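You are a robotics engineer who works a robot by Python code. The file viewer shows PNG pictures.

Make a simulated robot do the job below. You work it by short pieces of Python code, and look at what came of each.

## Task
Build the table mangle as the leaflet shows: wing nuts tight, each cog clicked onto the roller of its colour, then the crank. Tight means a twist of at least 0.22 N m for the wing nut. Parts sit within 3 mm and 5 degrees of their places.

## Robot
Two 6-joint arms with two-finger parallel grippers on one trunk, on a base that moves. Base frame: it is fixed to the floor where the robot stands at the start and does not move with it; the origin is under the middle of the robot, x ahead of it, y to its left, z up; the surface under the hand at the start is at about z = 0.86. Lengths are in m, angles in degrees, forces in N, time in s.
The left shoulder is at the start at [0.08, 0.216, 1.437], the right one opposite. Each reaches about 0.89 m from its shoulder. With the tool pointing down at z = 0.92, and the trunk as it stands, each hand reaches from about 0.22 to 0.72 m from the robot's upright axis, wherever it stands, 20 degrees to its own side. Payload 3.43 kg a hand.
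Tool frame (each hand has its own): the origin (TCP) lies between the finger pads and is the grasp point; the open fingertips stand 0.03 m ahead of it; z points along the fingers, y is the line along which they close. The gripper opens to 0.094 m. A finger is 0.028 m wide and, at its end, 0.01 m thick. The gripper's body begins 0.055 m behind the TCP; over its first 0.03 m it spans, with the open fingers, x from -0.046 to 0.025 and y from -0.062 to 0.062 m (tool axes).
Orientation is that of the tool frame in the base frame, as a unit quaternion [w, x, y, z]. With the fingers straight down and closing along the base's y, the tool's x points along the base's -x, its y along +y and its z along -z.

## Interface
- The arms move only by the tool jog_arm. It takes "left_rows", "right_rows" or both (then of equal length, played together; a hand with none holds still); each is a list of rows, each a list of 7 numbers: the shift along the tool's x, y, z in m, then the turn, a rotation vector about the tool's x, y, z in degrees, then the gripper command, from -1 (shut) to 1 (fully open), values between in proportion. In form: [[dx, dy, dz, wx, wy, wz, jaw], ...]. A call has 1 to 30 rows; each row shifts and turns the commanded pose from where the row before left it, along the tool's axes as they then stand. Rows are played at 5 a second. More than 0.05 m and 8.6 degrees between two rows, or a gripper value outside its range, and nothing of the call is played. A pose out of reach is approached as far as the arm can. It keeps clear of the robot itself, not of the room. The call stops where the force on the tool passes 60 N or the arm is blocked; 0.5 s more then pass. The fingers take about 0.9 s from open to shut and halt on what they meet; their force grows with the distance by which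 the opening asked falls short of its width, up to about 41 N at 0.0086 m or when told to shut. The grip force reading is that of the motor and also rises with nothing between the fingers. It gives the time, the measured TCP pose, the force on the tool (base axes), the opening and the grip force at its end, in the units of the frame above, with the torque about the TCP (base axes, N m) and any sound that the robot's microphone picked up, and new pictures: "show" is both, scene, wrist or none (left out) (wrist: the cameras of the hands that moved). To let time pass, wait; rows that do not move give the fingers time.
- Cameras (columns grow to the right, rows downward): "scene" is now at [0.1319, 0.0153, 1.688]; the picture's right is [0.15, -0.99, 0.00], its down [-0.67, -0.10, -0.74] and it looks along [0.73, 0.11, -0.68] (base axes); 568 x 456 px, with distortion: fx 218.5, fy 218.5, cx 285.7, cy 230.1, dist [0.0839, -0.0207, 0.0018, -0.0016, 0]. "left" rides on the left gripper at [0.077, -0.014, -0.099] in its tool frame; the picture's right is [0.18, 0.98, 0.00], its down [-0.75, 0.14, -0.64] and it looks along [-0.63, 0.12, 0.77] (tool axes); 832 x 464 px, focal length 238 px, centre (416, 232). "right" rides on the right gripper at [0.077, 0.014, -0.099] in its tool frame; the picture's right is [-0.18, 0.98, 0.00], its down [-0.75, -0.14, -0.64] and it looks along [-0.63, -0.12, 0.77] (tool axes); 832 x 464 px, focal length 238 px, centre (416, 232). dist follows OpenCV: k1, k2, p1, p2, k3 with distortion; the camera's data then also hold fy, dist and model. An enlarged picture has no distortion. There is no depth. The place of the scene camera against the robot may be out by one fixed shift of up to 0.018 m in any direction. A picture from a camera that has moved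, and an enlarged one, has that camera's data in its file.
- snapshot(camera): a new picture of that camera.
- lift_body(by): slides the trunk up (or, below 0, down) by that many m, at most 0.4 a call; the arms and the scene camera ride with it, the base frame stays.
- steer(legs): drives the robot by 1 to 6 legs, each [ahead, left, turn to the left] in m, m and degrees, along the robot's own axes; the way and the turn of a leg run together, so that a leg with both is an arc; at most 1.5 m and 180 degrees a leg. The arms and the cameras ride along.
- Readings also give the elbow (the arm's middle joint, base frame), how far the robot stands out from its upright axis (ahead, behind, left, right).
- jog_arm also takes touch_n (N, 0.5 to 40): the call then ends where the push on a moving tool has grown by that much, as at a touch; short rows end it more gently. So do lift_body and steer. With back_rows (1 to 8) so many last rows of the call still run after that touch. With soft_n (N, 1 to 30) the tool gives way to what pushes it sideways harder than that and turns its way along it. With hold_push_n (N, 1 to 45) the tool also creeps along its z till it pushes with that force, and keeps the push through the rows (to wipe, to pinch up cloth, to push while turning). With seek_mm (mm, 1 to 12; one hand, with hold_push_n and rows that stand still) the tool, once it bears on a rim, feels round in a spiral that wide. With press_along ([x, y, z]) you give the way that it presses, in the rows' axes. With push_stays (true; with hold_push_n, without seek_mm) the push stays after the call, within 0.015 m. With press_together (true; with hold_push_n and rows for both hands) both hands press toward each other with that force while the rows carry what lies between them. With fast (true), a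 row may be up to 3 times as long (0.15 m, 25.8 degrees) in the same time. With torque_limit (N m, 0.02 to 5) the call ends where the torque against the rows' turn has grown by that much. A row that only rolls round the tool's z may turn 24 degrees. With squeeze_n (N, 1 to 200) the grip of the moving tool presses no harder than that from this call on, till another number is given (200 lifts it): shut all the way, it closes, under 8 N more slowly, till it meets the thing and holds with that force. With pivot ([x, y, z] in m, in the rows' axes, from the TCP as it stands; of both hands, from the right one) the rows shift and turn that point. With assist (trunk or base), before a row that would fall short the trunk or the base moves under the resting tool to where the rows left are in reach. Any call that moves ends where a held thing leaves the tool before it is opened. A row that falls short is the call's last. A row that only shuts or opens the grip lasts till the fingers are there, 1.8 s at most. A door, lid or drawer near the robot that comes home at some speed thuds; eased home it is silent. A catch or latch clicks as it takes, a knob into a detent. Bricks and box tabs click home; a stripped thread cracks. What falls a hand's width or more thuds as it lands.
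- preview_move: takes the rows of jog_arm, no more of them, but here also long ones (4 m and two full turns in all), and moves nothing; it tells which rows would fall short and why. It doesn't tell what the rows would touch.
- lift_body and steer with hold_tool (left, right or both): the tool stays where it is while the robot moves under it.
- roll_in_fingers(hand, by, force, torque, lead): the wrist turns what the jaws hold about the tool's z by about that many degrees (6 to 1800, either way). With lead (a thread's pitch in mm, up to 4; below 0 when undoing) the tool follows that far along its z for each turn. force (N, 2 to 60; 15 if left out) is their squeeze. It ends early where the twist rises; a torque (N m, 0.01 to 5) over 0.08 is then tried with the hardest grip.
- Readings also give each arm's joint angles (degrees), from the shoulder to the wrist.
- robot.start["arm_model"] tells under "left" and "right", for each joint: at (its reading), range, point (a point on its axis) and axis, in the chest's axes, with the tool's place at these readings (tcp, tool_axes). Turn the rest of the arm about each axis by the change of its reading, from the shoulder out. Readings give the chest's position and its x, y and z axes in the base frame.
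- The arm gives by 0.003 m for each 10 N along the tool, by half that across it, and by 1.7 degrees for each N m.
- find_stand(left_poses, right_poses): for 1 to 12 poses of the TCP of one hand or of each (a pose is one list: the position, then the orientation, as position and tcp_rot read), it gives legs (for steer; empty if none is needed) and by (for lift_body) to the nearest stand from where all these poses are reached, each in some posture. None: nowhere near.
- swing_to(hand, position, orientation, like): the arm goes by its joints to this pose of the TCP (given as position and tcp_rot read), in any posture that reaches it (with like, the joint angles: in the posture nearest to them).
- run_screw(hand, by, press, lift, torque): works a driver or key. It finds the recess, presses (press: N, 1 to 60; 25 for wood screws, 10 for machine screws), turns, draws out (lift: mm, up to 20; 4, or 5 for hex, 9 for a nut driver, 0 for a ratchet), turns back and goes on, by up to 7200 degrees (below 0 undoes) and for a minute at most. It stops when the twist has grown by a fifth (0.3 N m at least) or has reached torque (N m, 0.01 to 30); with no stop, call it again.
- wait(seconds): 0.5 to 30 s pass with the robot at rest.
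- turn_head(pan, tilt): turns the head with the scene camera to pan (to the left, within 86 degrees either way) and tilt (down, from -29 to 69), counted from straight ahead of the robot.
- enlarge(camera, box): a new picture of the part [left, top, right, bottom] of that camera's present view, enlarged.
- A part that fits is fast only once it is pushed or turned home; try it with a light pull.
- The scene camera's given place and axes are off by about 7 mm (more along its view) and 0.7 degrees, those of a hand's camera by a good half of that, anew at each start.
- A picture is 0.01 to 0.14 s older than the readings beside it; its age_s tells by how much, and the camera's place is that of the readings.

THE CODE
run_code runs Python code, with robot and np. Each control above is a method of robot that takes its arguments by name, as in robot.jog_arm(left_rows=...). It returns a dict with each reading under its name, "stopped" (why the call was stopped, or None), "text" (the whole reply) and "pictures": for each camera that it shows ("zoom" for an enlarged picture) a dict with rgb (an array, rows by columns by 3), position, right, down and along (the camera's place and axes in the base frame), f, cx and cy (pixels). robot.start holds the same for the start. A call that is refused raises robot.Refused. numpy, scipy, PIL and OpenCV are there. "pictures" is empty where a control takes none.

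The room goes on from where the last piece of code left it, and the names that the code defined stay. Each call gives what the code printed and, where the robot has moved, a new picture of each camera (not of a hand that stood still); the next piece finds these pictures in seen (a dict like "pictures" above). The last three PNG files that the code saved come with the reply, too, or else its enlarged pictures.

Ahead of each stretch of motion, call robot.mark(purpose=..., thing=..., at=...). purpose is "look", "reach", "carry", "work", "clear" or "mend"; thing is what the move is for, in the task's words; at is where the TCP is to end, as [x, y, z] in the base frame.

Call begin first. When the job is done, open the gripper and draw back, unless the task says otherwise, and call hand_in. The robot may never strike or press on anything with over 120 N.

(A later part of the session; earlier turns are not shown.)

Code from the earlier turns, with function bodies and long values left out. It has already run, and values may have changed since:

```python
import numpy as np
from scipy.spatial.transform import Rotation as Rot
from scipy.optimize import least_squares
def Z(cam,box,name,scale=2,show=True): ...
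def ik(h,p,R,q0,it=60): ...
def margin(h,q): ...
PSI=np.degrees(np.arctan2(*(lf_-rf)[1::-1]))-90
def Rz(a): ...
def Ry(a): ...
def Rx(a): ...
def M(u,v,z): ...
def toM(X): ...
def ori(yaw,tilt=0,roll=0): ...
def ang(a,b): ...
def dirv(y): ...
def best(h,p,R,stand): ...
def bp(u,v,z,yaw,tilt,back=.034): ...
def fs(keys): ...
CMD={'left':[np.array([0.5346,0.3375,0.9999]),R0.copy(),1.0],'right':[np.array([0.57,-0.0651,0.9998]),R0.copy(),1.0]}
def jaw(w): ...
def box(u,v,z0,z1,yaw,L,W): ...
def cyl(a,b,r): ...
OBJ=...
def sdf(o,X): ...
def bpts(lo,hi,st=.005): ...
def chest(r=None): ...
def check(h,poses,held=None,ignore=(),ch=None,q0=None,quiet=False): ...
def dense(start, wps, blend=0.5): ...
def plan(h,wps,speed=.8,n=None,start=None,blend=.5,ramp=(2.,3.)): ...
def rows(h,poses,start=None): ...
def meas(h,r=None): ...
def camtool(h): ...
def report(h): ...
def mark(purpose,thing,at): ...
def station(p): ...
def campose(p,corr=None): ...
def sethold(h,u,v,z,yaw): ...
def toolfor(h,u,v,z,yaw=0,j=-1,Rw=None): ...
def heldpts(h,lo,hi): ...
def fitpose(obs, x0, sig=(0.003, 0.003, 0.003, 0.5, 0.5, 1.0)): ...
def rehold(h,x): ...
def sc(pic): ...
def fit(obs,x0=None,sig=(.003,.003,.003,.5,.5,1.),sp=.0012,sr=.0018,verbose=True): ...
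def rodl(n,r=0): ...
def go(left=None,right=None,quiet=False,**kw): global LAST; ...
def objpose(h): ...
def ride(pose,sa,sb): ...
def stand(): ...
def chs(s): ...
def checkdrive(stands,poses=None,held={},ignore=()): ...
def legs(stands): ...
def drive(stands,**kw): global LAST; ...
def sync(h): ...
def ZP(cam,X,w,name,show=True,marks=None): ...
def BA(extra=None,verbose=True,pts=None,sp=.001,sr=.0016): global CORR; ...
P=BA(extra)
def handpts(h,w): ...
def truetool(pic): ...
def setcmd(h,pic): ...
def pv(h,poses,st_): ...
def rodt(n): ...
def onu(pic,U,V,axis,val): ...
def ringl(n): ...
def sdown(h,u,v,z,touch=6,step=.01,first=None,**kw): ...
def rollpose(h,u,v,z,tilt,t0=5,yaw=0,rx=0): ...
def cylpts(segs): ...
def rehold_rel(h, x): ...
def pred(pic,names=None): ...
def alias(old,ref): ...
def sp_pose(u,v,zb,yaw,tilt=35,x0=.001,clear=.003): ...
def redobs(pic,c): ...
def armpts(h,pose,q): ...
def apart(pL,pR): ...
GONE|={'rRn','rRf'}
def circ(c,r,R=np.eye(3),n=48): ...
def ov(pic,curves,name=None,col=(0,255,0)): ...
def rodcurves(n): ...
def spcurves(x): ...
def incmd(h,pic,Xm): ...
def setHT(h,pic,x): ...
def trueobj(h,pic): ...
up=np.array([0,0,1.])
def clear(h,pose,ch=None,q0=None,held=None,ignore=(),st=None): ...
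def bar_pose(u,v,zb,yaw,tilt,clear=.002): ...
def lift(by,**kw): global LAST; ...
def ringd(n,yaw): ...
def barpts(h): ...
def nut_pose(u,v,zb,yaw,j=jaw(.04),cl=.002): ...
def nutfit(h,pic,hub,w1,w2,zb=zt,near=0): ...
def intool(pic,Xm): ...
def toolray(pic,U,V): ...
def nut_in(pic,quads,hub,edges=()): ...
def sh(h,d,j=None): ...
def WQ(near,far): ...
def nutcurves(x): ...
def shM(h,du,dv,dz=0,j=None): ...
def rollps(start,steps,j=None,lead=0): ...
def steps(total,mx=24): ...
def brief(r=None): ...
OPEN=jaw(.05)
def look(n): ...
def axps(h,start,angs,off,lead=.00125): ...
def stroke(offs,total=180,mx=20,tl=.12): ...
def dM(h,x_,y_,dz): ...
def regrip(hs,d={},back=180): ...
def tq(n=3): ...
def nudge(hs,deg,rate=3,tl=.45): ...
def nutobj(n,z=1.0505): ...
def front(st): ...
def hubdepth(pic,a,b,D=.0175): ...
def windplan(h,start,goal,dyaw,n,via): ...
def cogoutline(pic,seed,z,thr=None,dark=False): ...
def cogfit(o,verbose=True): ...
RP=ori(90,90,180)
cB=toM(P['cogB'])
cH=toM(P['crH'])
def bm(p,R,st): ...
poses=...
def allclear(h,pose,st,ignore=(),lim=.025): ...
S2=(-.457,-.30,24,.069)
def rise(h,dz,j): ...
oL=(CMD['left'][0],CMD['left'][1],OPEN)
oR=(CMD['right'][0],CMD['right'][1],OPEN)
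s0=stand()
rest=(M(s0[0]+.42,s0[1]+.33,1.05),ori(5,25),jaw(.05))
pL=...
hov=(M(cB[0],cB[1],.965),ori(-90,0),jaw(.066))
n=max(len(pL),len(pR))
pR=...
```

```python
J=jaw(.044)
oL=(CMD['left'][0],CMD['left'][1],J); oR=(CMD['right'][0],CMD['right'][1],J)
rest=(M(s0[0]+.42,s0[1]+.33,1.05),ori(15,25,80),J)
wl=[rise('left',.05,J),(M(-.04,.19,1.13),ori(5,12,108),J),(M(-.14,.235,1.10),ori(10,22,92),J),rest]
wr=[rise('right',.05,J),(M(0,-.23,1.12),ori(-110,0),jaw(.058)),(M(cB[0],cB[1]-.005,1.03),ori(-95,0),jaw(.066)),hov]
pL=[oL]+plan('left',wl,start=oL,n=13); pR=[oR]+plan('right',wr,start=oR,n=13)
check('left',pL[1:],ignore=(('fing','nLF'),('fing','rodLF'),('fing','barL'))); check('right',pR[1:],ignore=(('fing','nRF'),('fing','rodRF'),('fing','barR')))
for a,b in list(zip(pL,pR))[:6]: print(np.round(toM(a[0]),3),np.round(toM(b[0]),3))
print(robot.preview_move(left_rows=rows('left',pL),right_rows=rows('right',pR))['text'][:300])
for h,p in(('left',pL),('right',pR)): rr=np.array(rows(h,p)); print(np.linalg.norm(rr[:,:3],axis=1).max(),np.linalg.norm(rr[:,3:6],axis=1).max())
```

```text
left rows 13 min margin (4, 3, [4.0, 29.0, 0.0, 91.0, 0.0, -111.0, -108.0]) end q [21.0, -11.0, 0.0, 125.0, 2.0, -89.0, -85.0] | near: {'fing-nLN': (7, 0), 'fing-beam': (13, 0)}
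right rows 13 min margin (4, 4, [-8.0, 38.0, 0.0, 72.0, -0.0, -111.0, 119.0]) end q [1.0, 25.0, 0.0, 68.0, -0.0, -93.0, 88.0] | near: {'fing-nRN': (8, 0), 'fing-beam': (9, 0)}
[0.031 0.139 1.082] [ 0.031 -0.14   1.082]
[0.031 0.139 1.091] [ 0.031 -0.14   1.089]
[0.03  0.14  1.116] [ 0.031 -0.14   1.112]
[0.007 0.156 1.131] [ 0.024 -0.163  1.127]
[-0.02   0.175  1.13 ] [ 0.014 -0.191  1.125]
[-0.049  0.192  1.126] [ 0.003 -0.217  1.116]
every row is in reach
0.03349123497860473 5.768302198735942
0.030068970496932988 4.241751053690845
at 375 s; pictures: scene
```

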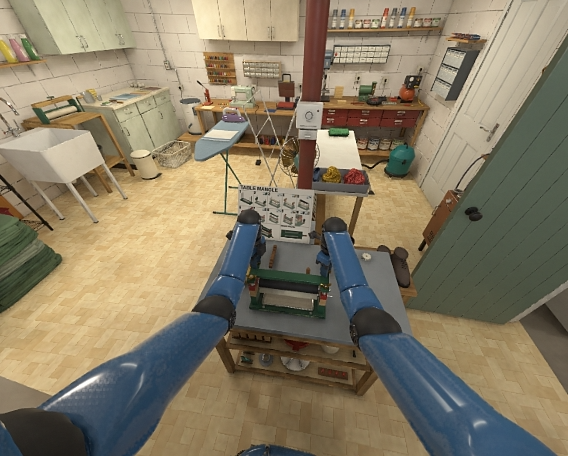

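```python
mark('clear','wing nuts',CMD['right'][0]+up*.04)
r=go(left=pL[:1],right=pR[:1],quiet=True)
mark('reach','black cog',hov[0])
r=go(left=pL[1:],right=pR[1:])
ZP('right',P['cogB'],120,'r111'); pred('r111')
```

```text
left M [-0.2155  0.2623  1.0503] read-cmd [0.4 1.8 1.3] cam-cmd [-2.1  2.   0.3] rot [ 0.16  0.23 -0.57] F [0.0, 0.7, -0.3] T [0.0, 0.02, 0.01] w 0.0437 0.1 q [21.3, -11.4, 0.0, 125.2, 2.3, -89.0, -85.6]
right M [-0.0488 -0.3005  0.9625] read-cmd [ 2.5  1.  -3.9] cam-cmd [ 2.9 -0.3 -2.5] rot [0.05 0.26 0.3 ] F [-1.1, 0.0, -0.3] T [0.0, -0.01, -0.04] w 0.0659 0.1 q [0.8, 25.3, 0.0, 66.5, 0.0, -92.1, 88.1]
t 379.3 chest [0.0417, 0.2785, 1.5054]
r111 {'cogB': (620, 350)}
at 379 s; pictures: scene, right, left, r111.png
```

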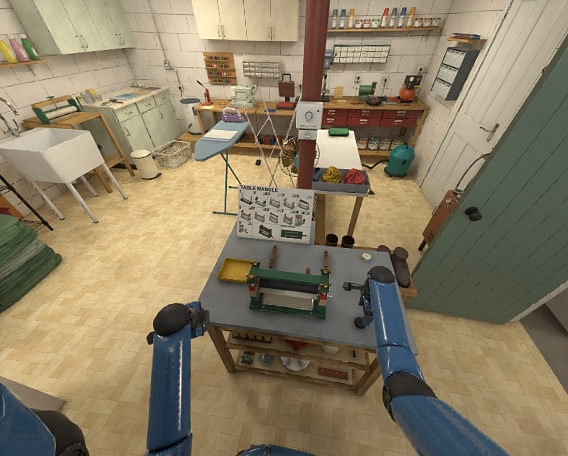

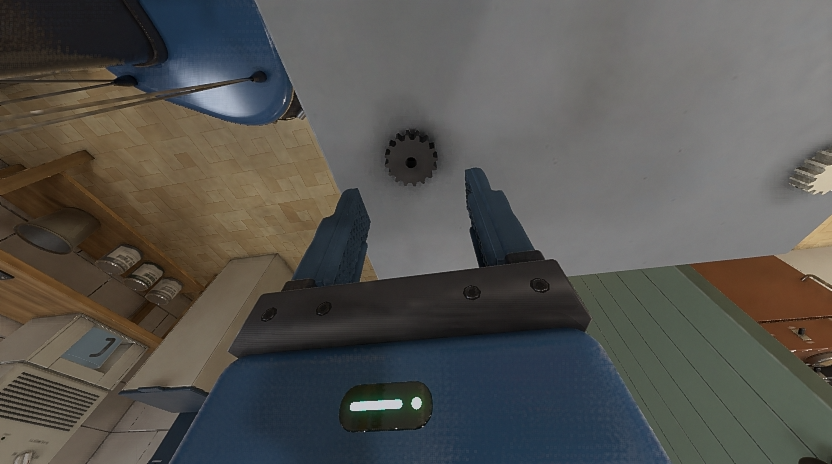

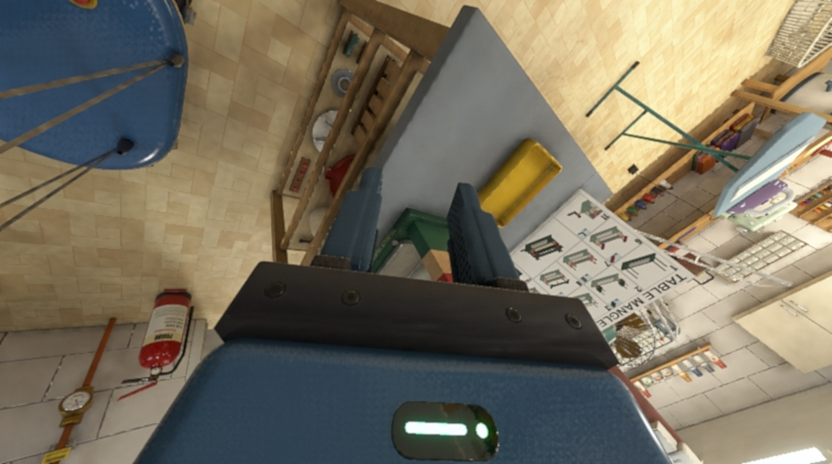

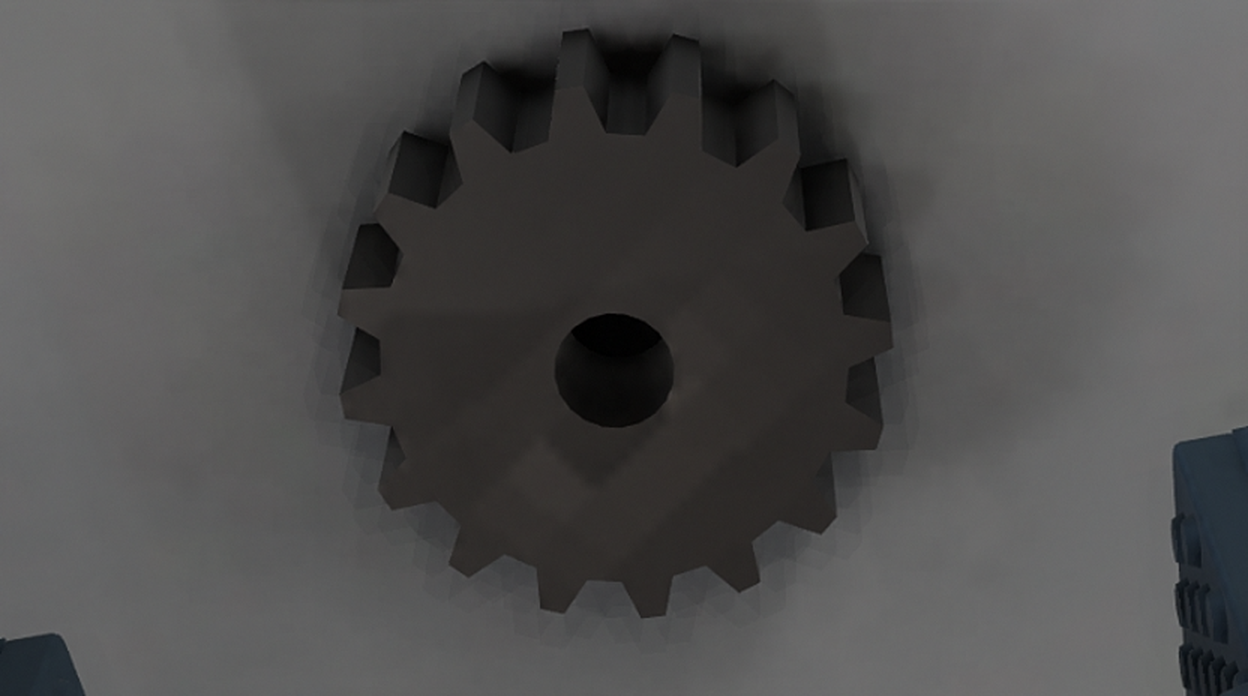

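```python
RT=.0225
def cog_in(pic,tips,hole=None,free=False,x0=(0,0,.03),rt=None):
    """visible face of a cog in the tool frame: centre, tooth phase (from tool x toward y), tilts"""
    rt=rt or RT; rays=[toolray(pic,*a) for a in tips]
    def pts(y,k):
        Rt=Rot.from_rotvec(np.radians([y[4],y[5],0])).as_matrix(); a=np.radians(y[3]+22.5*np.array(k)); return y[:3]+np.c_[rt*np.cos(a),rt*np.sin(a),0*a]@Rt.T
    X=np.array([t+d*(x0[2]-t[2])/d[2] for t,d in rays]); c0=np.array(x0,float)
    if hole: t,d=toolray(pic,*hole); c0=t+d*(x0[2]-t[2])/d[2]
    th=np.degrees(np.arctan2(X[:,1]-c0[1],X[:,0]-c0[0])); ph=np.degrees(np.angle(np.exp(16j*np.radians(th)).sum()))/16; k=np.round((th-ph)/22.5)
    def f(y):
        r=[]
        for Xk,(t,d) in list(zip(pts(y,k),rays))+([(y[:3],toolray(pic,*hole))] if hole else []):
            e=Xk-t; e=e-d*(e@d)/(d@d); r+=list(e*1e3)
        return np.r_[r,y[4:]*(.003 if free else 1)]
    s=least_squares(f,np.r_[c0,ph,0,0],x_scale=[.001]*3+[1]*3); y=s.x
    print(pic,'centre mm',np.round(y[:3]*1e3,2),'phase',round(y[3]%22.5,2),'tilts',np.round(y[4:],2),'rms',np.round(np.sqrt(np.mean(s.fun[:-2]**2)),3)); return y
tips=[(570,87),(687,96),(862,232),(890,334),(880,437),(829,525),(750,587),(653,616),(552,611),(459,570),(385,497),(343,407),(341,302),(381,205),(462,127)]
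y=cog_in('r111',tips,(614,370),x0=(0,0,.088)); y2=cog_in('r111',tips,(614,370),True,x0=(0,0,.088))
print(toM(truetool('r111')[0]),intool('r111',cB)*1e3)
```

```text
r111 centre mm [-2.04 -3.37 89.67] phase 2.68 tilts [-0.02 -0.01] rms 0.053
r111 centre mm [-2.05 -3.37 89.69] phase 2.65 tilts [-0.16 -0.07] rms 0.052
[-0.0488 -0.3005  0.9625] [-0.0423 -2.5355 88.8899]
at 379 s; pictures: none, as the robot has not moved
```

```python
p,R,_=CMD['right']; g=(p+R@np.array([y[0],y[1],y[2]-.0195]),R@Rz(y[3]%22.5-11.25),jaw(.06))
pR=plan('right',[(g[0]+up*.035,g[1],g[2]),g]); check('right',pR,ignore=('cogB',))
mark('reach','black cog',g[0]); r=go(right=pR)
Z('right',[345,150,485,250],'r112',1.5)
```

```text
right rows 5 min margin (23, 0, [1.0, 25.0, 0.0, 67.0, -0.0, -92.0, 87.0]) end q [1.0, 27.0, 0.0, 51.0, -0.0, -78.0, 80.0] | near: {'fing-table': (5, 4)}
right M [-0.0518 -0.3028  0.8939] read-cmd [ 2.5  0.2 -1. ] cam-cmd [ 3.3 -0.6 -0.9] rot [0.04 0.03 0.57] F [-0.3, 0.1, -0.5] T [0.0, -0.03, 0.0] w 0.06 0.1 q [1.2, 27.5, 0.0, 50.5, 0.0, -78.1, 78.8]
t 380.7 chest [0.0418, 0.2787, 1.5054]
at 381 s; pictures: scene, right, r112.png
```

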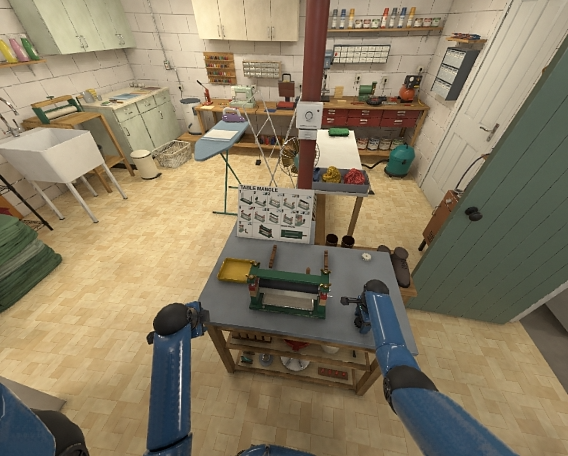

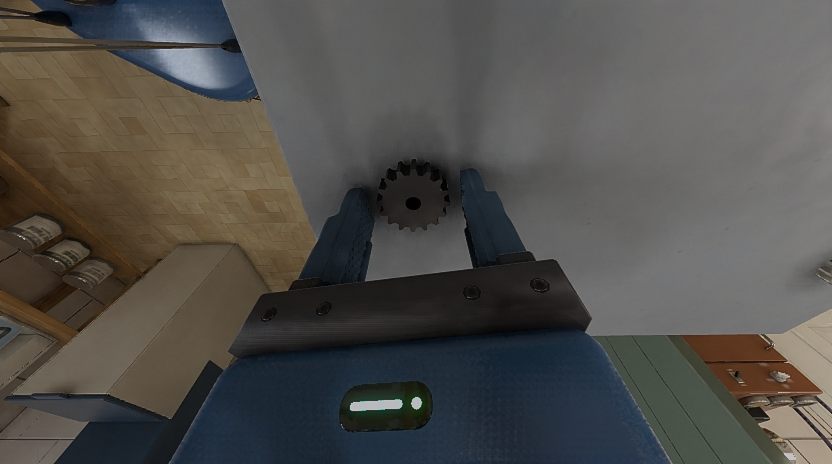

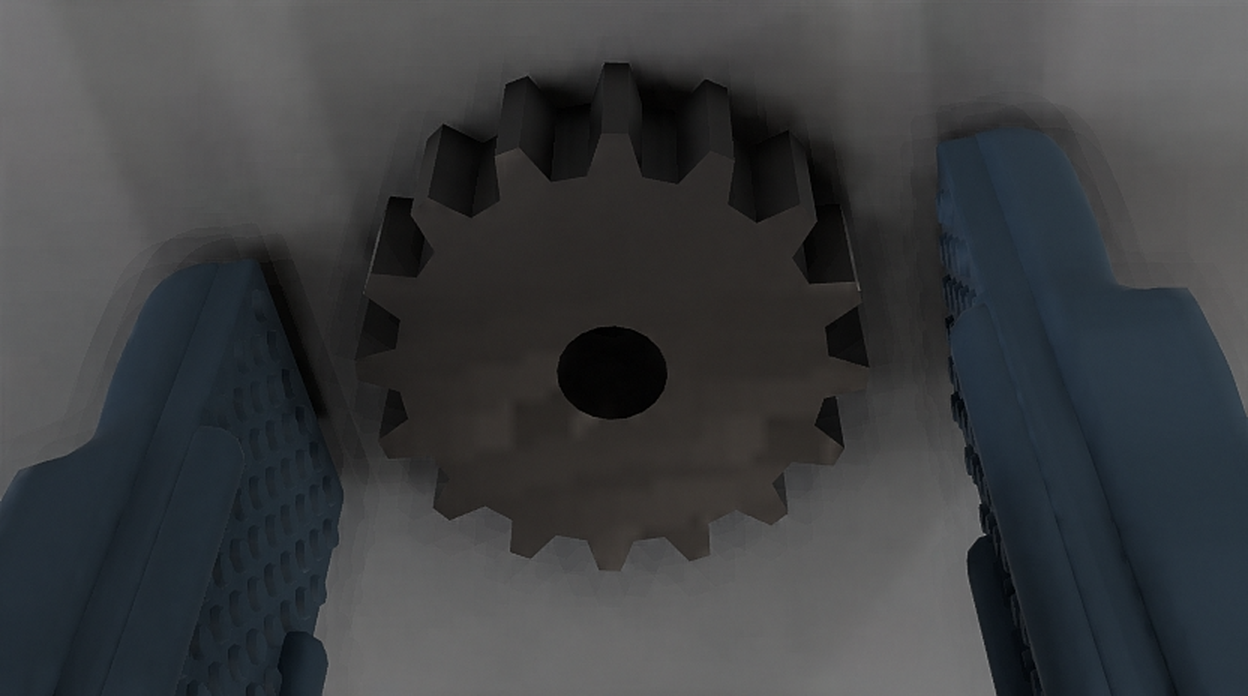

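```python
tips=[(615,133),(508,151),(723,155),(860,294),(868,379),(839,456),(779,518),(699,558),(610,570),(521,555),(442,513),(383,448),(356,370),(365,285)]
y=cog_in('r112',tips,(612,373),x0=(0,0,.02))
if np.hypot(y[0],y[1])<.002 and abs(y[2]-.0195)<.002:
    p,R,_=CMD['right']; r=go(right=[(p,R,jaw(.05)),(p,R,-1)]); Z('right',[345,150,485,250],'r113',1.5)
```

```text
r112 centre mm [ 1.04 -0.19 21.24] phase 11.54 tilts [-0.04  0.04] rms 0.065
right M [-0.0522 -0.3029  0.8935] read-cmd [ 2.   0.2 -1.5] cam-cmd [ 2.9 -0.6 -1.4] rot [0.04 0.02 0.57] F [1.0, -0.1, 1.3] T [0.0, -0.01, -0.01] w 0.0402 40.7 q [1.2, 27.4, 0.0, 50.6, 0.0, -78.0, 78.8]
t 382.1 chest [0.0418, 0.2787, 1.5054]
at 382 s; pictures: scene, right, r113.png
```

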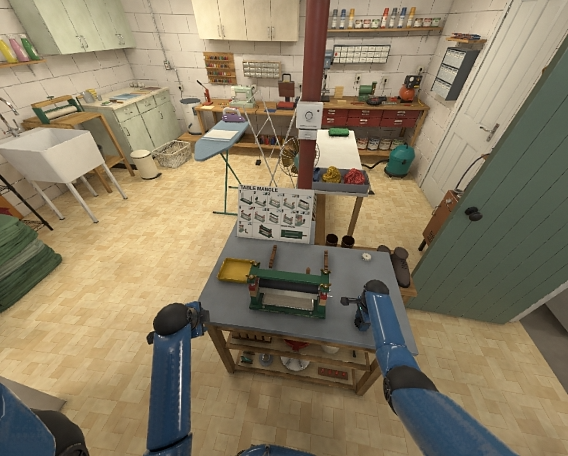

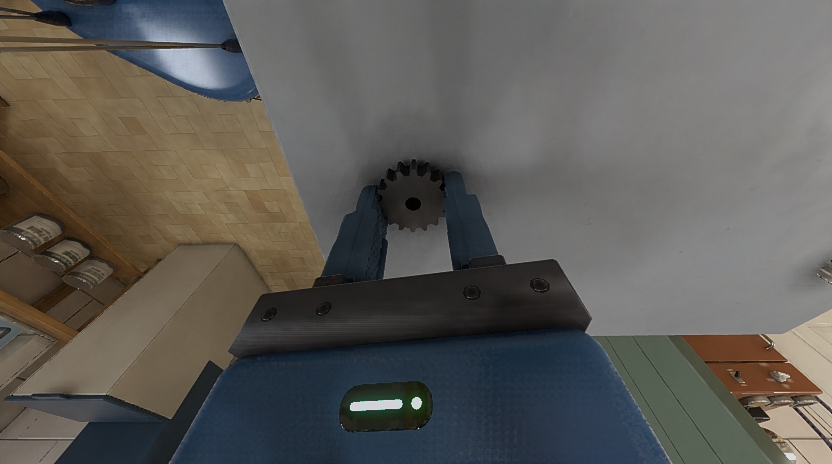

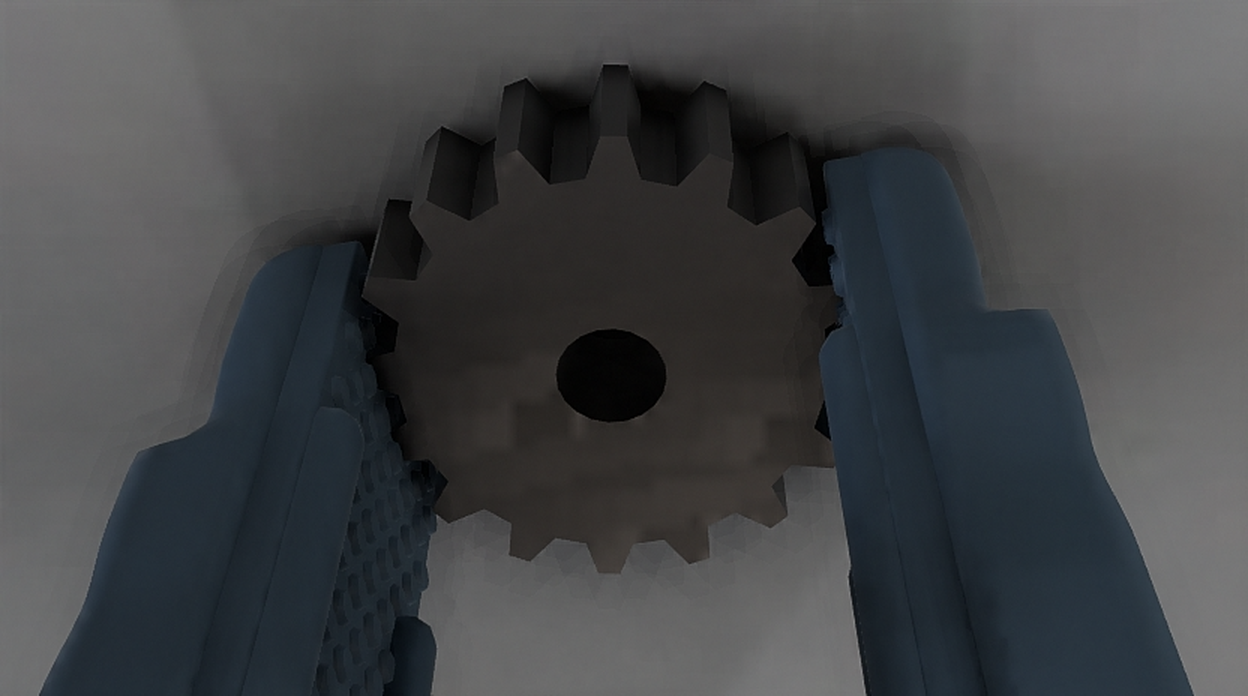

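```python
tips=[(614,136),(507,153),(722,157),(778,521),(698,561),(609,573),(520,558),(441,516)]
yB=cog_in('r113',tips,(611,376),x0=(0,0,.02))
OBJ.pop('cogB'); GONE.add('cogB') if isinstance(GONE,set) else GONE.append('cogB')
def cogpts(y): return np.concatenate([circ([y[0],y[1],y[2]+d],.0225,n=17) for d in(0,.014)])
def cogpose(y,z,vin,R,u=.0005,j=-1.):
    """tool pose that puts the held cog's inner face at v=vin on the axis (u,z)"""
    return (M(u,vin,z)-R@np.array([y[0],y[1],y[2]+.014]),R,j)
RB=RP@Rz(11.4)
pre=cogpose(yB,.9865,-.215,RB); s0=stand(); g=ride(pre,S2,s0); print(toM(pre[0]),toM(g[0]))
p,R,_=CMD['right']; mid=Rot.from_matrix(R.T@g[1]).as_rotvec(); print(np.degrees(mid))
f=lambda t:R@Rot.from_rotvec(mid*t).as_matrix()
pR=plan('right',[(p+up*.03,f(.04),-1),(p*.7+g[0]*.3+up*.05,f(.4),-1),g],speed=.9)
check('right',pR,held=cogpts(yB)); print(robot.preview_move(right_rows=rows('right',pR))['text'][:300])
checkdrive([S2],poses={'right':g},held={'right':cogpts(yB)}); print(legs([S2]),[round(front(np.array(s0)*(1-t)+np.array(S2)*t),3) for t in (0,.5,.75,1)])
```

```text
r113 centre mm [ 0.96 -0.29 21.  ] phase 11.53 tilts [ 0.   -0.04] rms 0.045
[ 0.0006 -0.25    0.9855] [-0.1967 -0.2159  0.9852]
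[-17.512   90.2165  34.9985]
right rows 16 min margin (22, 5, [12.0, 16.0, 0.0, 74.0, 34.0, -93.0, 82.0]) end q [22.0, -3.0, 0.0, 70.0, 91.0, -88.0, 79.0] | near: {'held-table': (10, 0), 'fing-table': (15, 0)}
every row is in reach
drive left {}
drive right {}
[[0.12705108949452992, -0.26337527021781315, 24.802411076771715]] [np.float64(-0.37), np.float64(-0.243), np.float64(-0.18), np.float64(-0.119)]
at 382 s; pictures: scene
```

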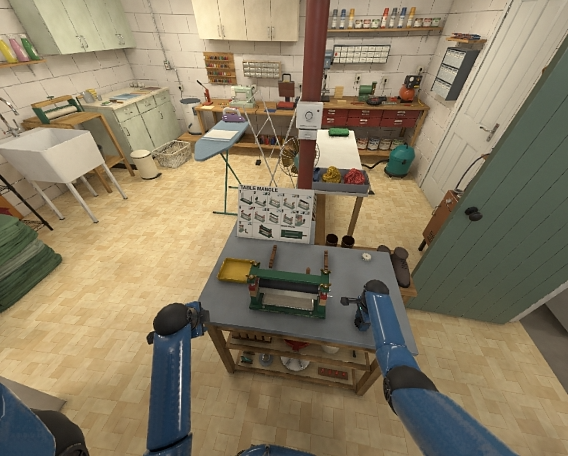

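```python
mark('carry','black cog',pre[0])
r=go(right=pR)
if not r['stopped']:
    r=drive([S2]); Z('right',[330,120,500,250],'r114',1.5); pred('r114')
```

```text
right M [-0.1962 -0.217   0.9844] read-cmd [ 0.7 -0.1 -1.5] cam-cmd [ 0.3 -1.1 -0.8] rot [-0.17  0.23  0.62] F [-1.0, -0.4, -1.4] T [0.01, -0.02, 0.0] w 0.0402 40.8 q [22.5, -2.5, 0.0, 69.7, 90.2, -89.1, 78.6]
t 385.7 chest [0.0418, 0.2786, 1.5054]
stopped None stand [-0.4566 -0.3002 23.7547  0.0693] [0.1931, 0.0299, 17.9] t 388.2
left M [-0.2161  0.1733  1.0514] read-cmd [-1.4  1.1  0.5] cam-cmd [-4.3 -0.7  0.8] rot [ 0.21  0.33 -0.52] F [0.2, 0.1, -0.3] T [0.0, 0.02, 0.03] w 0.0437 0.1 q [21.3, -11.4, 0.0, 125.2, 2.3, -89.1, -85.7]
right M [ 0.0003 -0.2531  0.9837] read-cmd [-0.6 -1.8 -2.5] cam-cmd [-0.9 -1.  -2.1] rot [0.1  0.16 0.6 ] F [-0.9, 0.1, 0.4] T [0.0, -0.01, -0.01] w 0.0402 41.2 q [22.4, -2.4, 0.0, 69.5, 90.4, -89.1, 78.5]
r114 {'boltNR': (592, 540), 'boltNL': (607, 214), 'boltFL': (871, 110), 'boltFR': (991, 411)}
at 388 s; pictures: scene, right, left, r114.png
```

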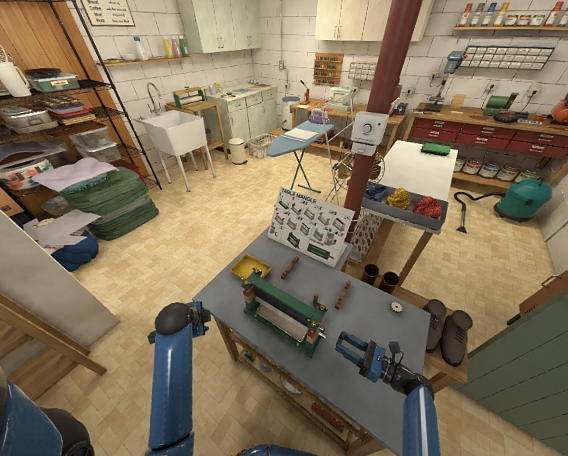

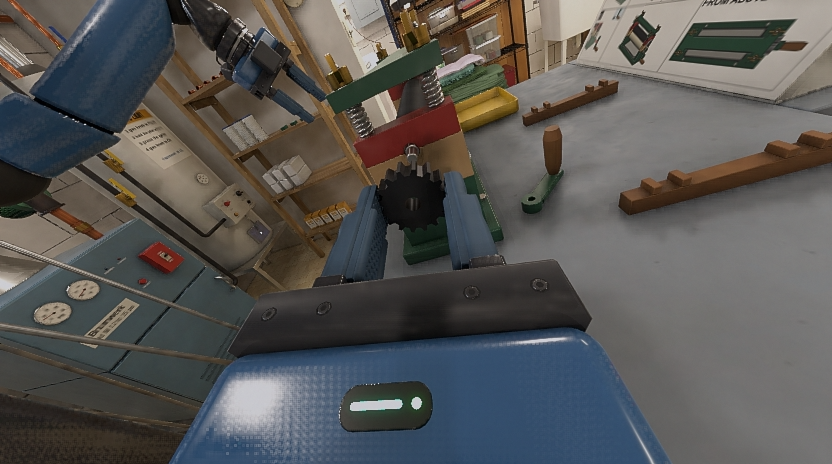

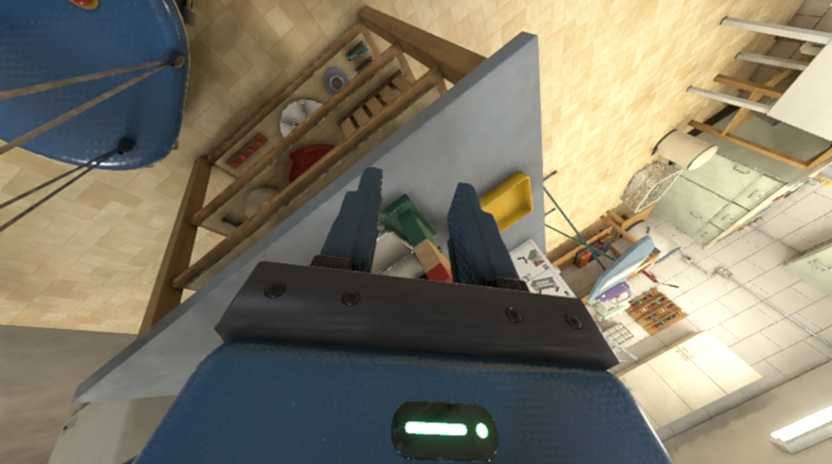

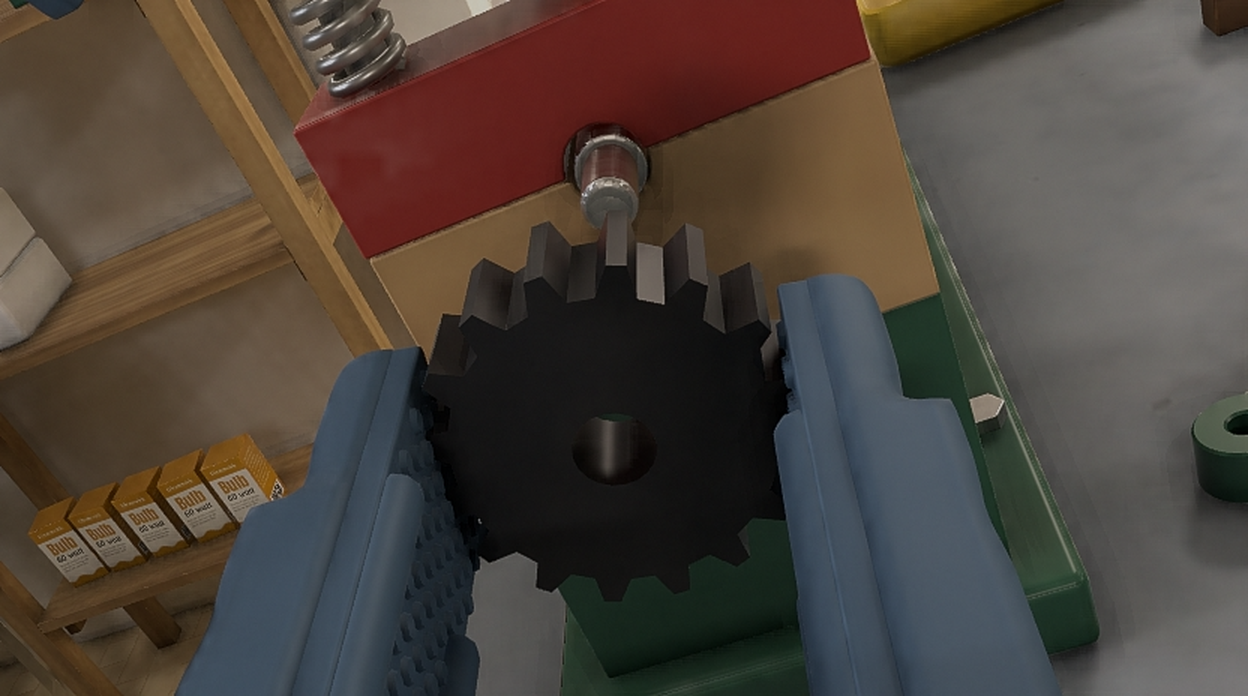

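```python
Z('right',[385,135,440,166],'r115',1.5); Z('right',[310,30,490,170],'r116',1.5); pred('r116',['tRN','tRF','cRo','rRc'])
```

```text
r116 {'tRN': (296, 178), 'cRo': (820, 40), 'rRc': (901, 356)}
at 388 s; pictures: r115.png, r116.png
```

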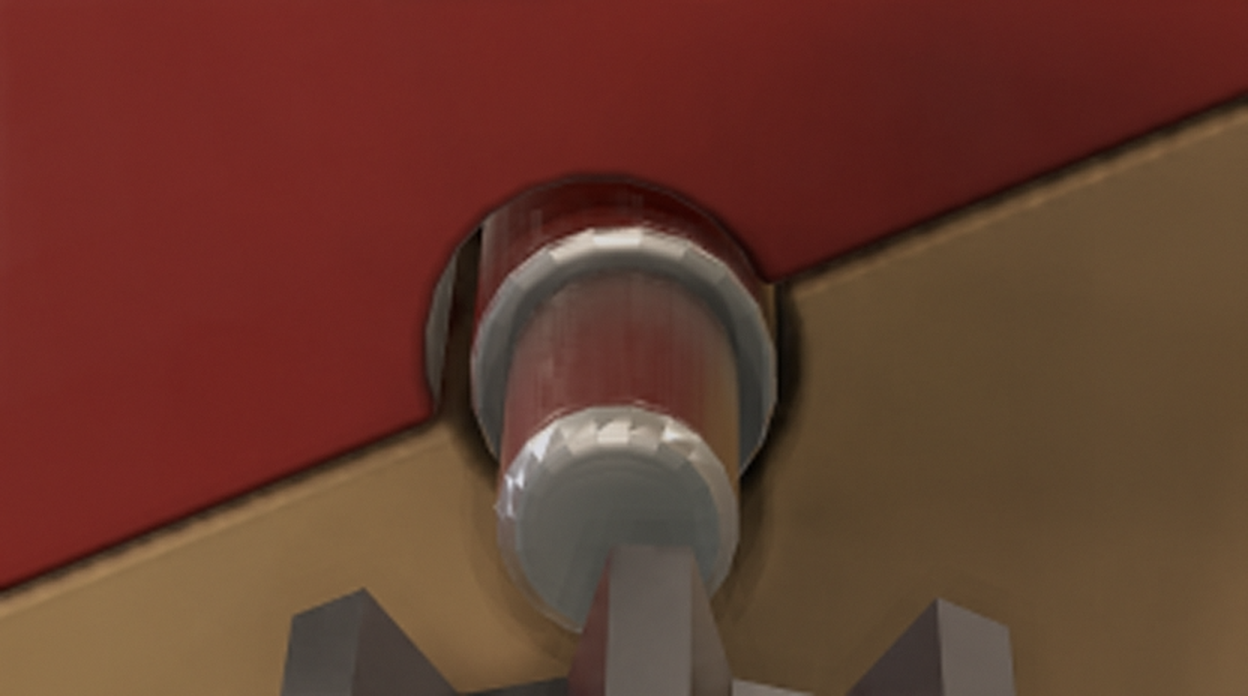

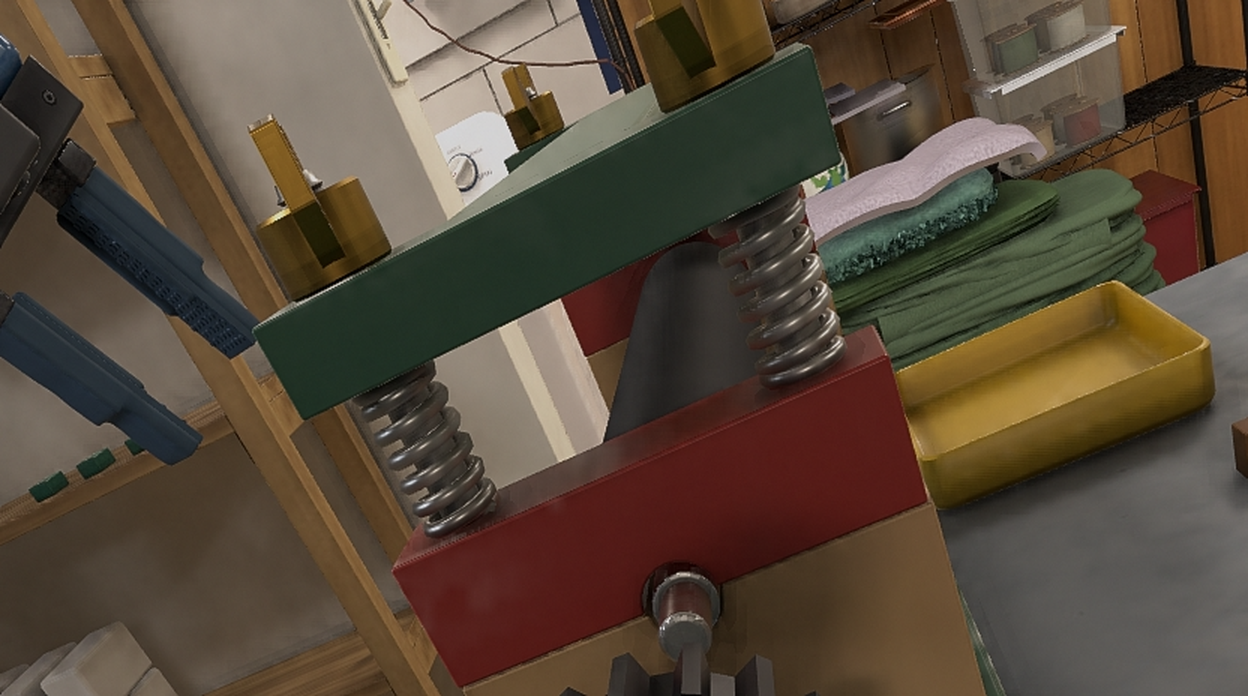

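```python
obs=[('P','cRo','r116',811,45,.3),('P',[-.0444,-.1547,1.0505],'r116',253,330,.3),('P','rRc','r116',888,358,.4),('P',[-.0447,-.1514,1.010],'r116',392,571,.4),
 ('P',[-.0447,-.1514,.9865],'r114',368,258,.5),('P',[.0443,-.1514,.9865],'r114',871,56,.5),('P',[.0445,-.1518,.9445],'r114',939,293,.5),('P',[-.0445,-.152,.880],'r114',610,677,.6),('P','boltFR','r114',987,408,.2)]
x=fit(obs,sp=.005,sr=.003)
for nm,q,vs in(('shoulder',(624,366),(-.153,-.154,-.155)),('tip',(618,540),(-.167,-.168,-.169))):
    for v_ in vs: print(nm,onu('r115',*q,1,v_))
print('dia',np.linalg.norm(onu('r115',498,525,1,-.167)-onu('r115',739,520,1,-.167)),np.linalg.norm(onu('r115',472,370,1,-.153)-onu('r115',776,370,1,-.153)))
def cogtrue(pic,y):
    p,R=truetool(pic); a=toM(p+R@np.array([y[0],y[1],y[2]+.014])); d=Rz(PSI).T@R[:,2]; print('inner face centre',a,'axis yaw',round(np.degrees(np.arctan2(-d[0],d[1])),2),'pitch',round(np.degrees(np.arcsin(d[2])),2)); return a,d
tips=[(616,266),(535,279),(697,282),(740,561),(680,592),(613,601),(545,590),(489,558)]
yB2=cog_in('r114',tips,(614,449),x0=(0,0,.02))
a,d=cogtrue('r114',yB)
```

```text
pose [0. 0. 0. 0. 0. 0.] sd [3. 3. 3.] [0.5 0.5 1. ]
 res [-0.7 -0.8 -0.6 -0.7  1.4 -0.2  1.5  0.8  0.5  1.1  0.8  1.3  0.2 -0.1 -0.5  1.2 -1.2 -0.6]
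  right [ 1.9 -2.1 -0.5] [0.09 0.09 0.21]
shoulder [ 0.0001 -0.153   0.9866]
shoulder [ 0.0003 -0.154   0.9869]
shoulder [ 0.0005 -0.155   0.9873]
tip [-0.0002 -0.167   0.9855]
tip [-0.     -0.168   0.9859]
tip [ 0.0002 -0.169   0.9863]
dia 0.008863894738766745 0.011776935987031138
r114 centre mm [ 0.21 -0.45 22.15] phase 11.34 tilts [ 0.02 -0.17] rms 0.158
inner face centre [ 0.0016 -0.2201  0.9845] axis yaw 0.56 pitch 0.17
at 388 s; pictures: none, as the robot has not moved
```

```python
Z('right',[345,150,485,250],'r117',1.5)
SB=np.array([.0001,.9862])
a,d=cogtrue('r114',yB)
p,R,_=CMD['right']; Rn=Rz(-.5)@R
c=p+R@np.array([yB[0],yB[1],yB[2]+.014])+Rz(PSI)@np.array([SB[0]-a[0],-.1735-a[1],SB[1]-a[2]])
g=(c-Rn@np.array([yB[0],yB[1],yB[2]+.014]),Rn,-1.)
pR=plan('right',[g],n=5); check('right',pR,held=cogpts(yB))
```

```text
inner face centre [ 0.0016 -0.2201  0.9845] axis yaw 0.56 pitch 0.17
right rows 5 min margin (28, 0, [21.0, -3.0, 0.0, 70.0, 91.0, -87.0, 79.0]) end q [13.0, -3.0, 0.0, 71.0, 94.0, -80.0, 79.0] | near: {'fing-blackS': (7, 4), 'held-blackS': (15, 4), 'held-creamS': (16, 2), 'held-wR': (18, 4), 'held-rR': (18, 4)}
at 388 s; pictures: r117.png
```

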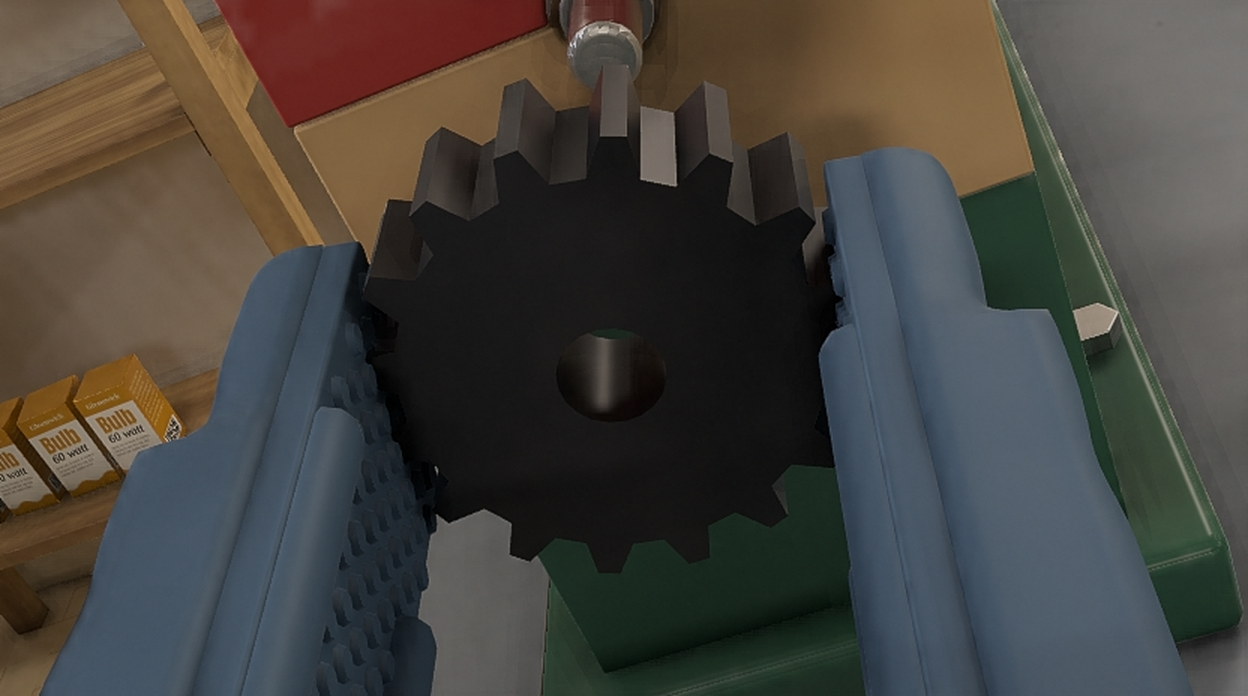

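```python
r=go(right=pR); Z('right',[310,110,520,250],'r118',1.5); Z('right',[290,20,500,160],'r119',1.5); pred('r119',['cRo','rRc']); pred('r118',['boltFR'])
```

```text
right M [-0.0031 -0.2044  0.9861] read-cmd [-2.   0.9 -1.8] cam-cmd [-2.4  1.4 -1.4] rot [0.04 0.13 0.69] F [0.9, 0.3, 0.4] T [0.0, 0.01, -0.01] w 0.0402 40.5 q [13.3, -2.4, 0.0, 69.7, 94.1, -80.3, 78.4]
t 389.5 chest [0.1902, 0.0312, 1.5053]
r119 {'cRo': (916, 110), 'rRc': (1004, 502)}
r118 {'boltFR': (1026, 552)}
at 389 s; pictures: scene, right, r118.png, r119.png
```

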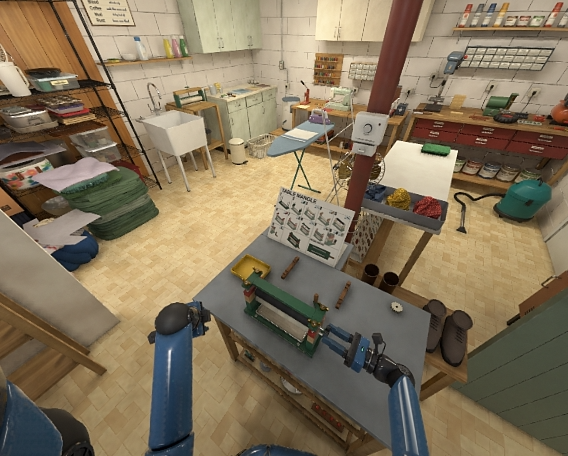

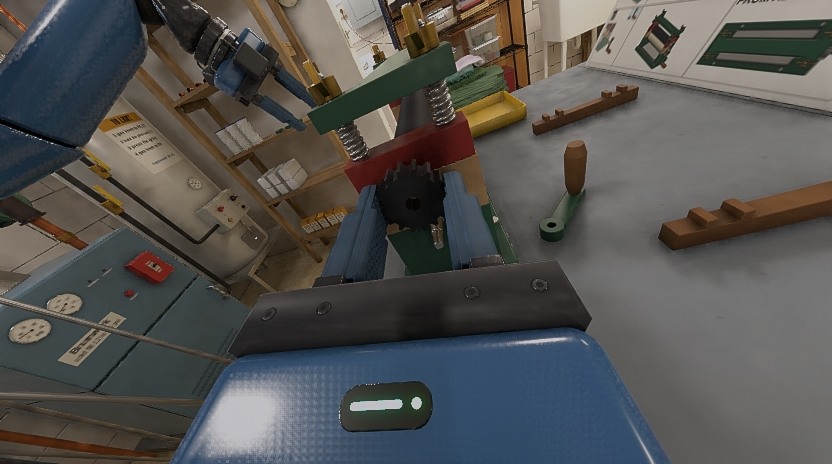

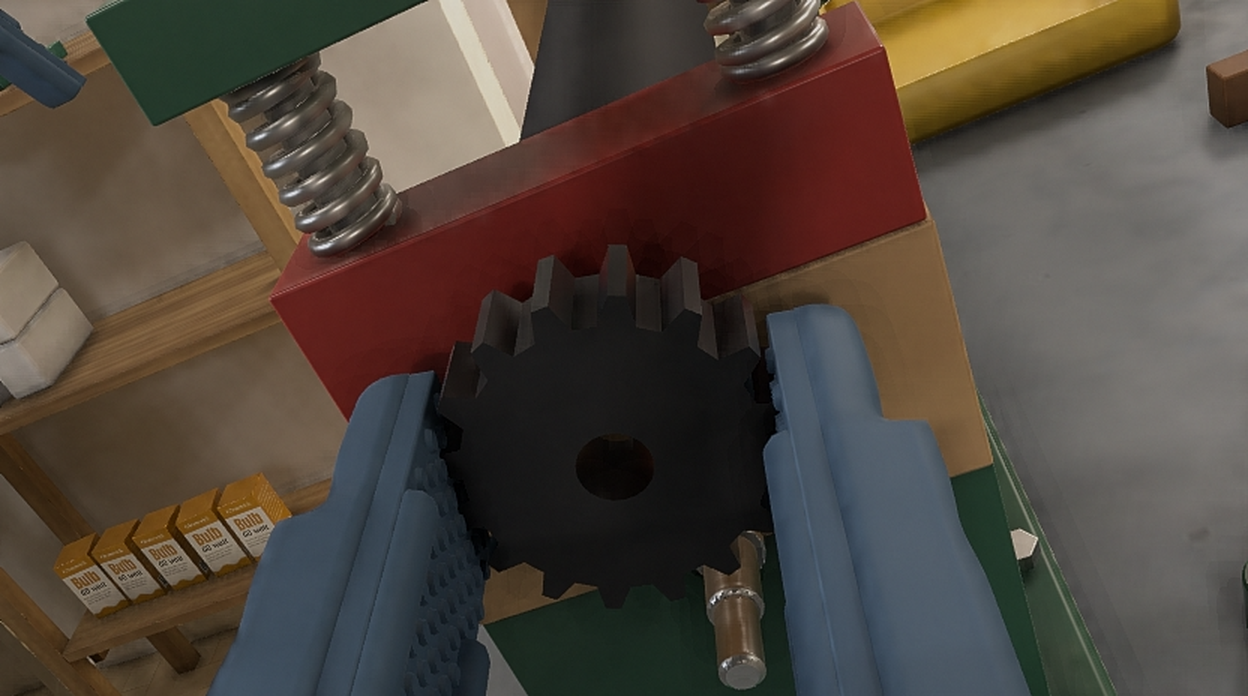

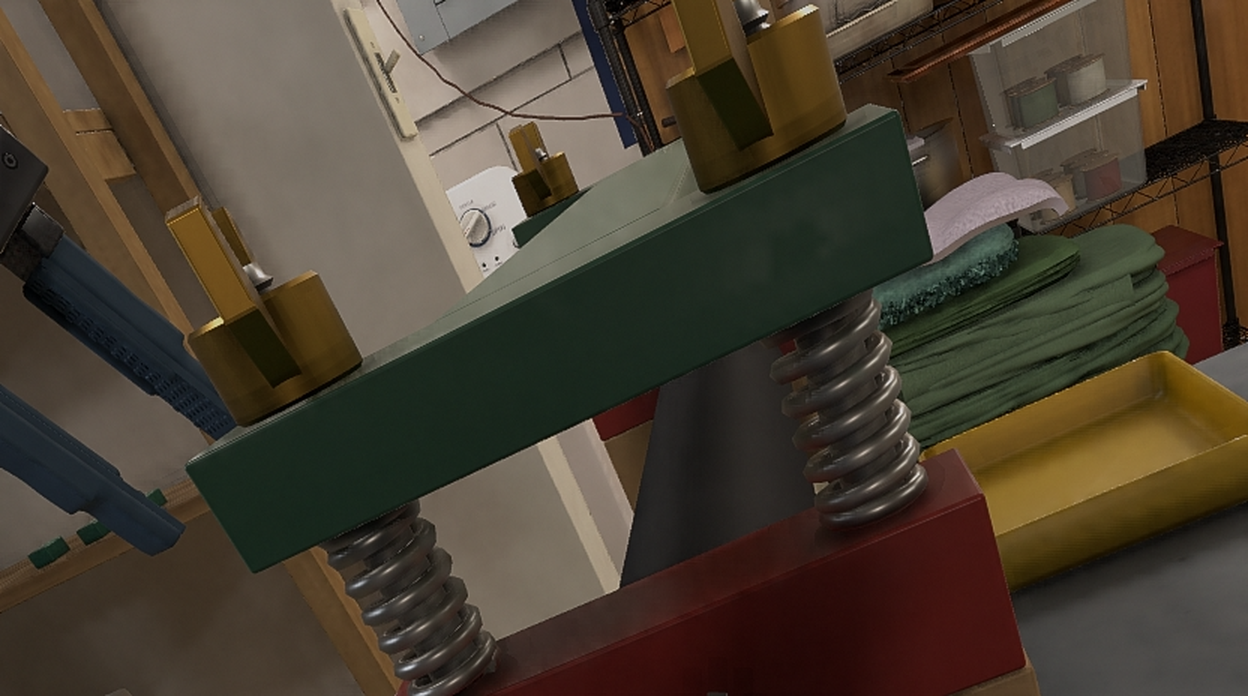

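```python
for nm,pic,q,v_ in(('bF','r116',(811,45),-.1547),('bN','r116',(253,330),-.1547),('bFb','r116',(838,162),-.1547),('bNb','r116',(303,421),-.1547),('rF','r116',(888,358),-.1514),('rN','r116',(392,571),-.1514),('rFb','r114',(871,56),-.1514),('rNb','r114',(368,258),-.1514),('wFb','r114',(939,293),-.1518),('gNb','r114',(610,677),-.152)):
    P[nm]=M(*onu(pic,*q,1,v_)); print(nm,toM(P[nm]))
obs=[('P','bF','r119',898,110),('P','bN','r119',186,466),('P','bFb','r119',933,259),('P','bNb','r119',253,574),('P','rF','r118',884,45),('P','rN','r118',271,299),('P','rFb','r118',927,217),('P','wFb','r118',992,463),('P','boltFR','r118',1020,544,.5)]
x=fit(obs,sp=.005,sr=.003); a,d=cogtrue('r118',yB)
for v_ in(-.182,-.183): print(onu('r118',742,672,1,v_))
print(onu('r118',735,603,1,-.168))
```

```text
bF [ 0.0447 -0.1547  1.0503]
bN [-0.0442 -0.1547  1.0503]
bFb [ 0.0441 -0.1547  1.0368]
bNb [-0.0445 -0.1547  1.0367]
rF [ 0.0438 -0.1514  1.0099]
rN [-0.0454 -0.1514  1.0103]
rFb [ 0.0439 -0.1514  0.9872]
rNb [-0.045  -0.1514  0.987 ]
wFb [ 0.0444 -0.1518  0.9444]
gNb [-0.0442 -0.152   0.881 ]
pose [0. 0. 0. 0. 0. 0.] sd [3. 3. 3.] [0.5 0.5 1. ]
 res [ 1.1 -0.2  0.2 -0.1 -1.1 -1.   0.1  0.4 -0.4  2.4 -0.2 -0.2  0.4 -1.1  0.4  0.1 -1.  -0.2]
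  right [ 1.3 -2.7 -0.9] [0.04 0.09 0.04]
inner face centre [-0.0019 -0.1719  0.9863] axis yaw -0.01 pitch 0.05
[ 0.0007 -0.182   0.9443]
[ 0.0009 -0.183   0.9452]
[ 0.0011 -0.168   0.9457]
at 389 s; pictures: none, as the robot has not moved
```

```python
mark('work','black cog',M(0,-.188,.986))
pR=[shM('right',.0016,.0003),shM('right',.0021,.001)]+[shM('right',.0021,v_) for v_ in(.0025,.005,.008,.011,.014,.0165)]; pR+=[pR[-1]]*2
r=go(right=pR,touch_n=5); brief(); Z('right',[290,100,540,250],'r120',1.5)
```

```text
right M [-0.0009 -0.19    0.9852] read-cmd [-1.4 -0.2 -1.2] cam-cmd [-2.4 -0.8 -2.3] rot [-0.12  0.17  0.75] F [-0.1, -1.6, -2.5] T [-0.11, 0.02, 0.0] w 0.0402 40.7 q [10.5, -1.5, 0.0, 69.0, 95.1, -77.7, 78.4]
t 391.6 chest [0.1901, 0.0313, 1.5053]
  left pos [-0.2157  0.176   1.051 ] F [0.42, -0.22, -0.42] T [-0.02, -0.02, -0.01] w 0.0437 J7 -85.7
  right pos [ 0.0001 -0.1893  0.9863] F [-0.46, -1.43, -2.39] T [-0.11, 0.02, 0.0] w 0.0402 J7 78.4
  t 391.6 None chest [0.1901, 0.0313, 1.5053]
at 392 s; pictures: scene, right, r120.png
```

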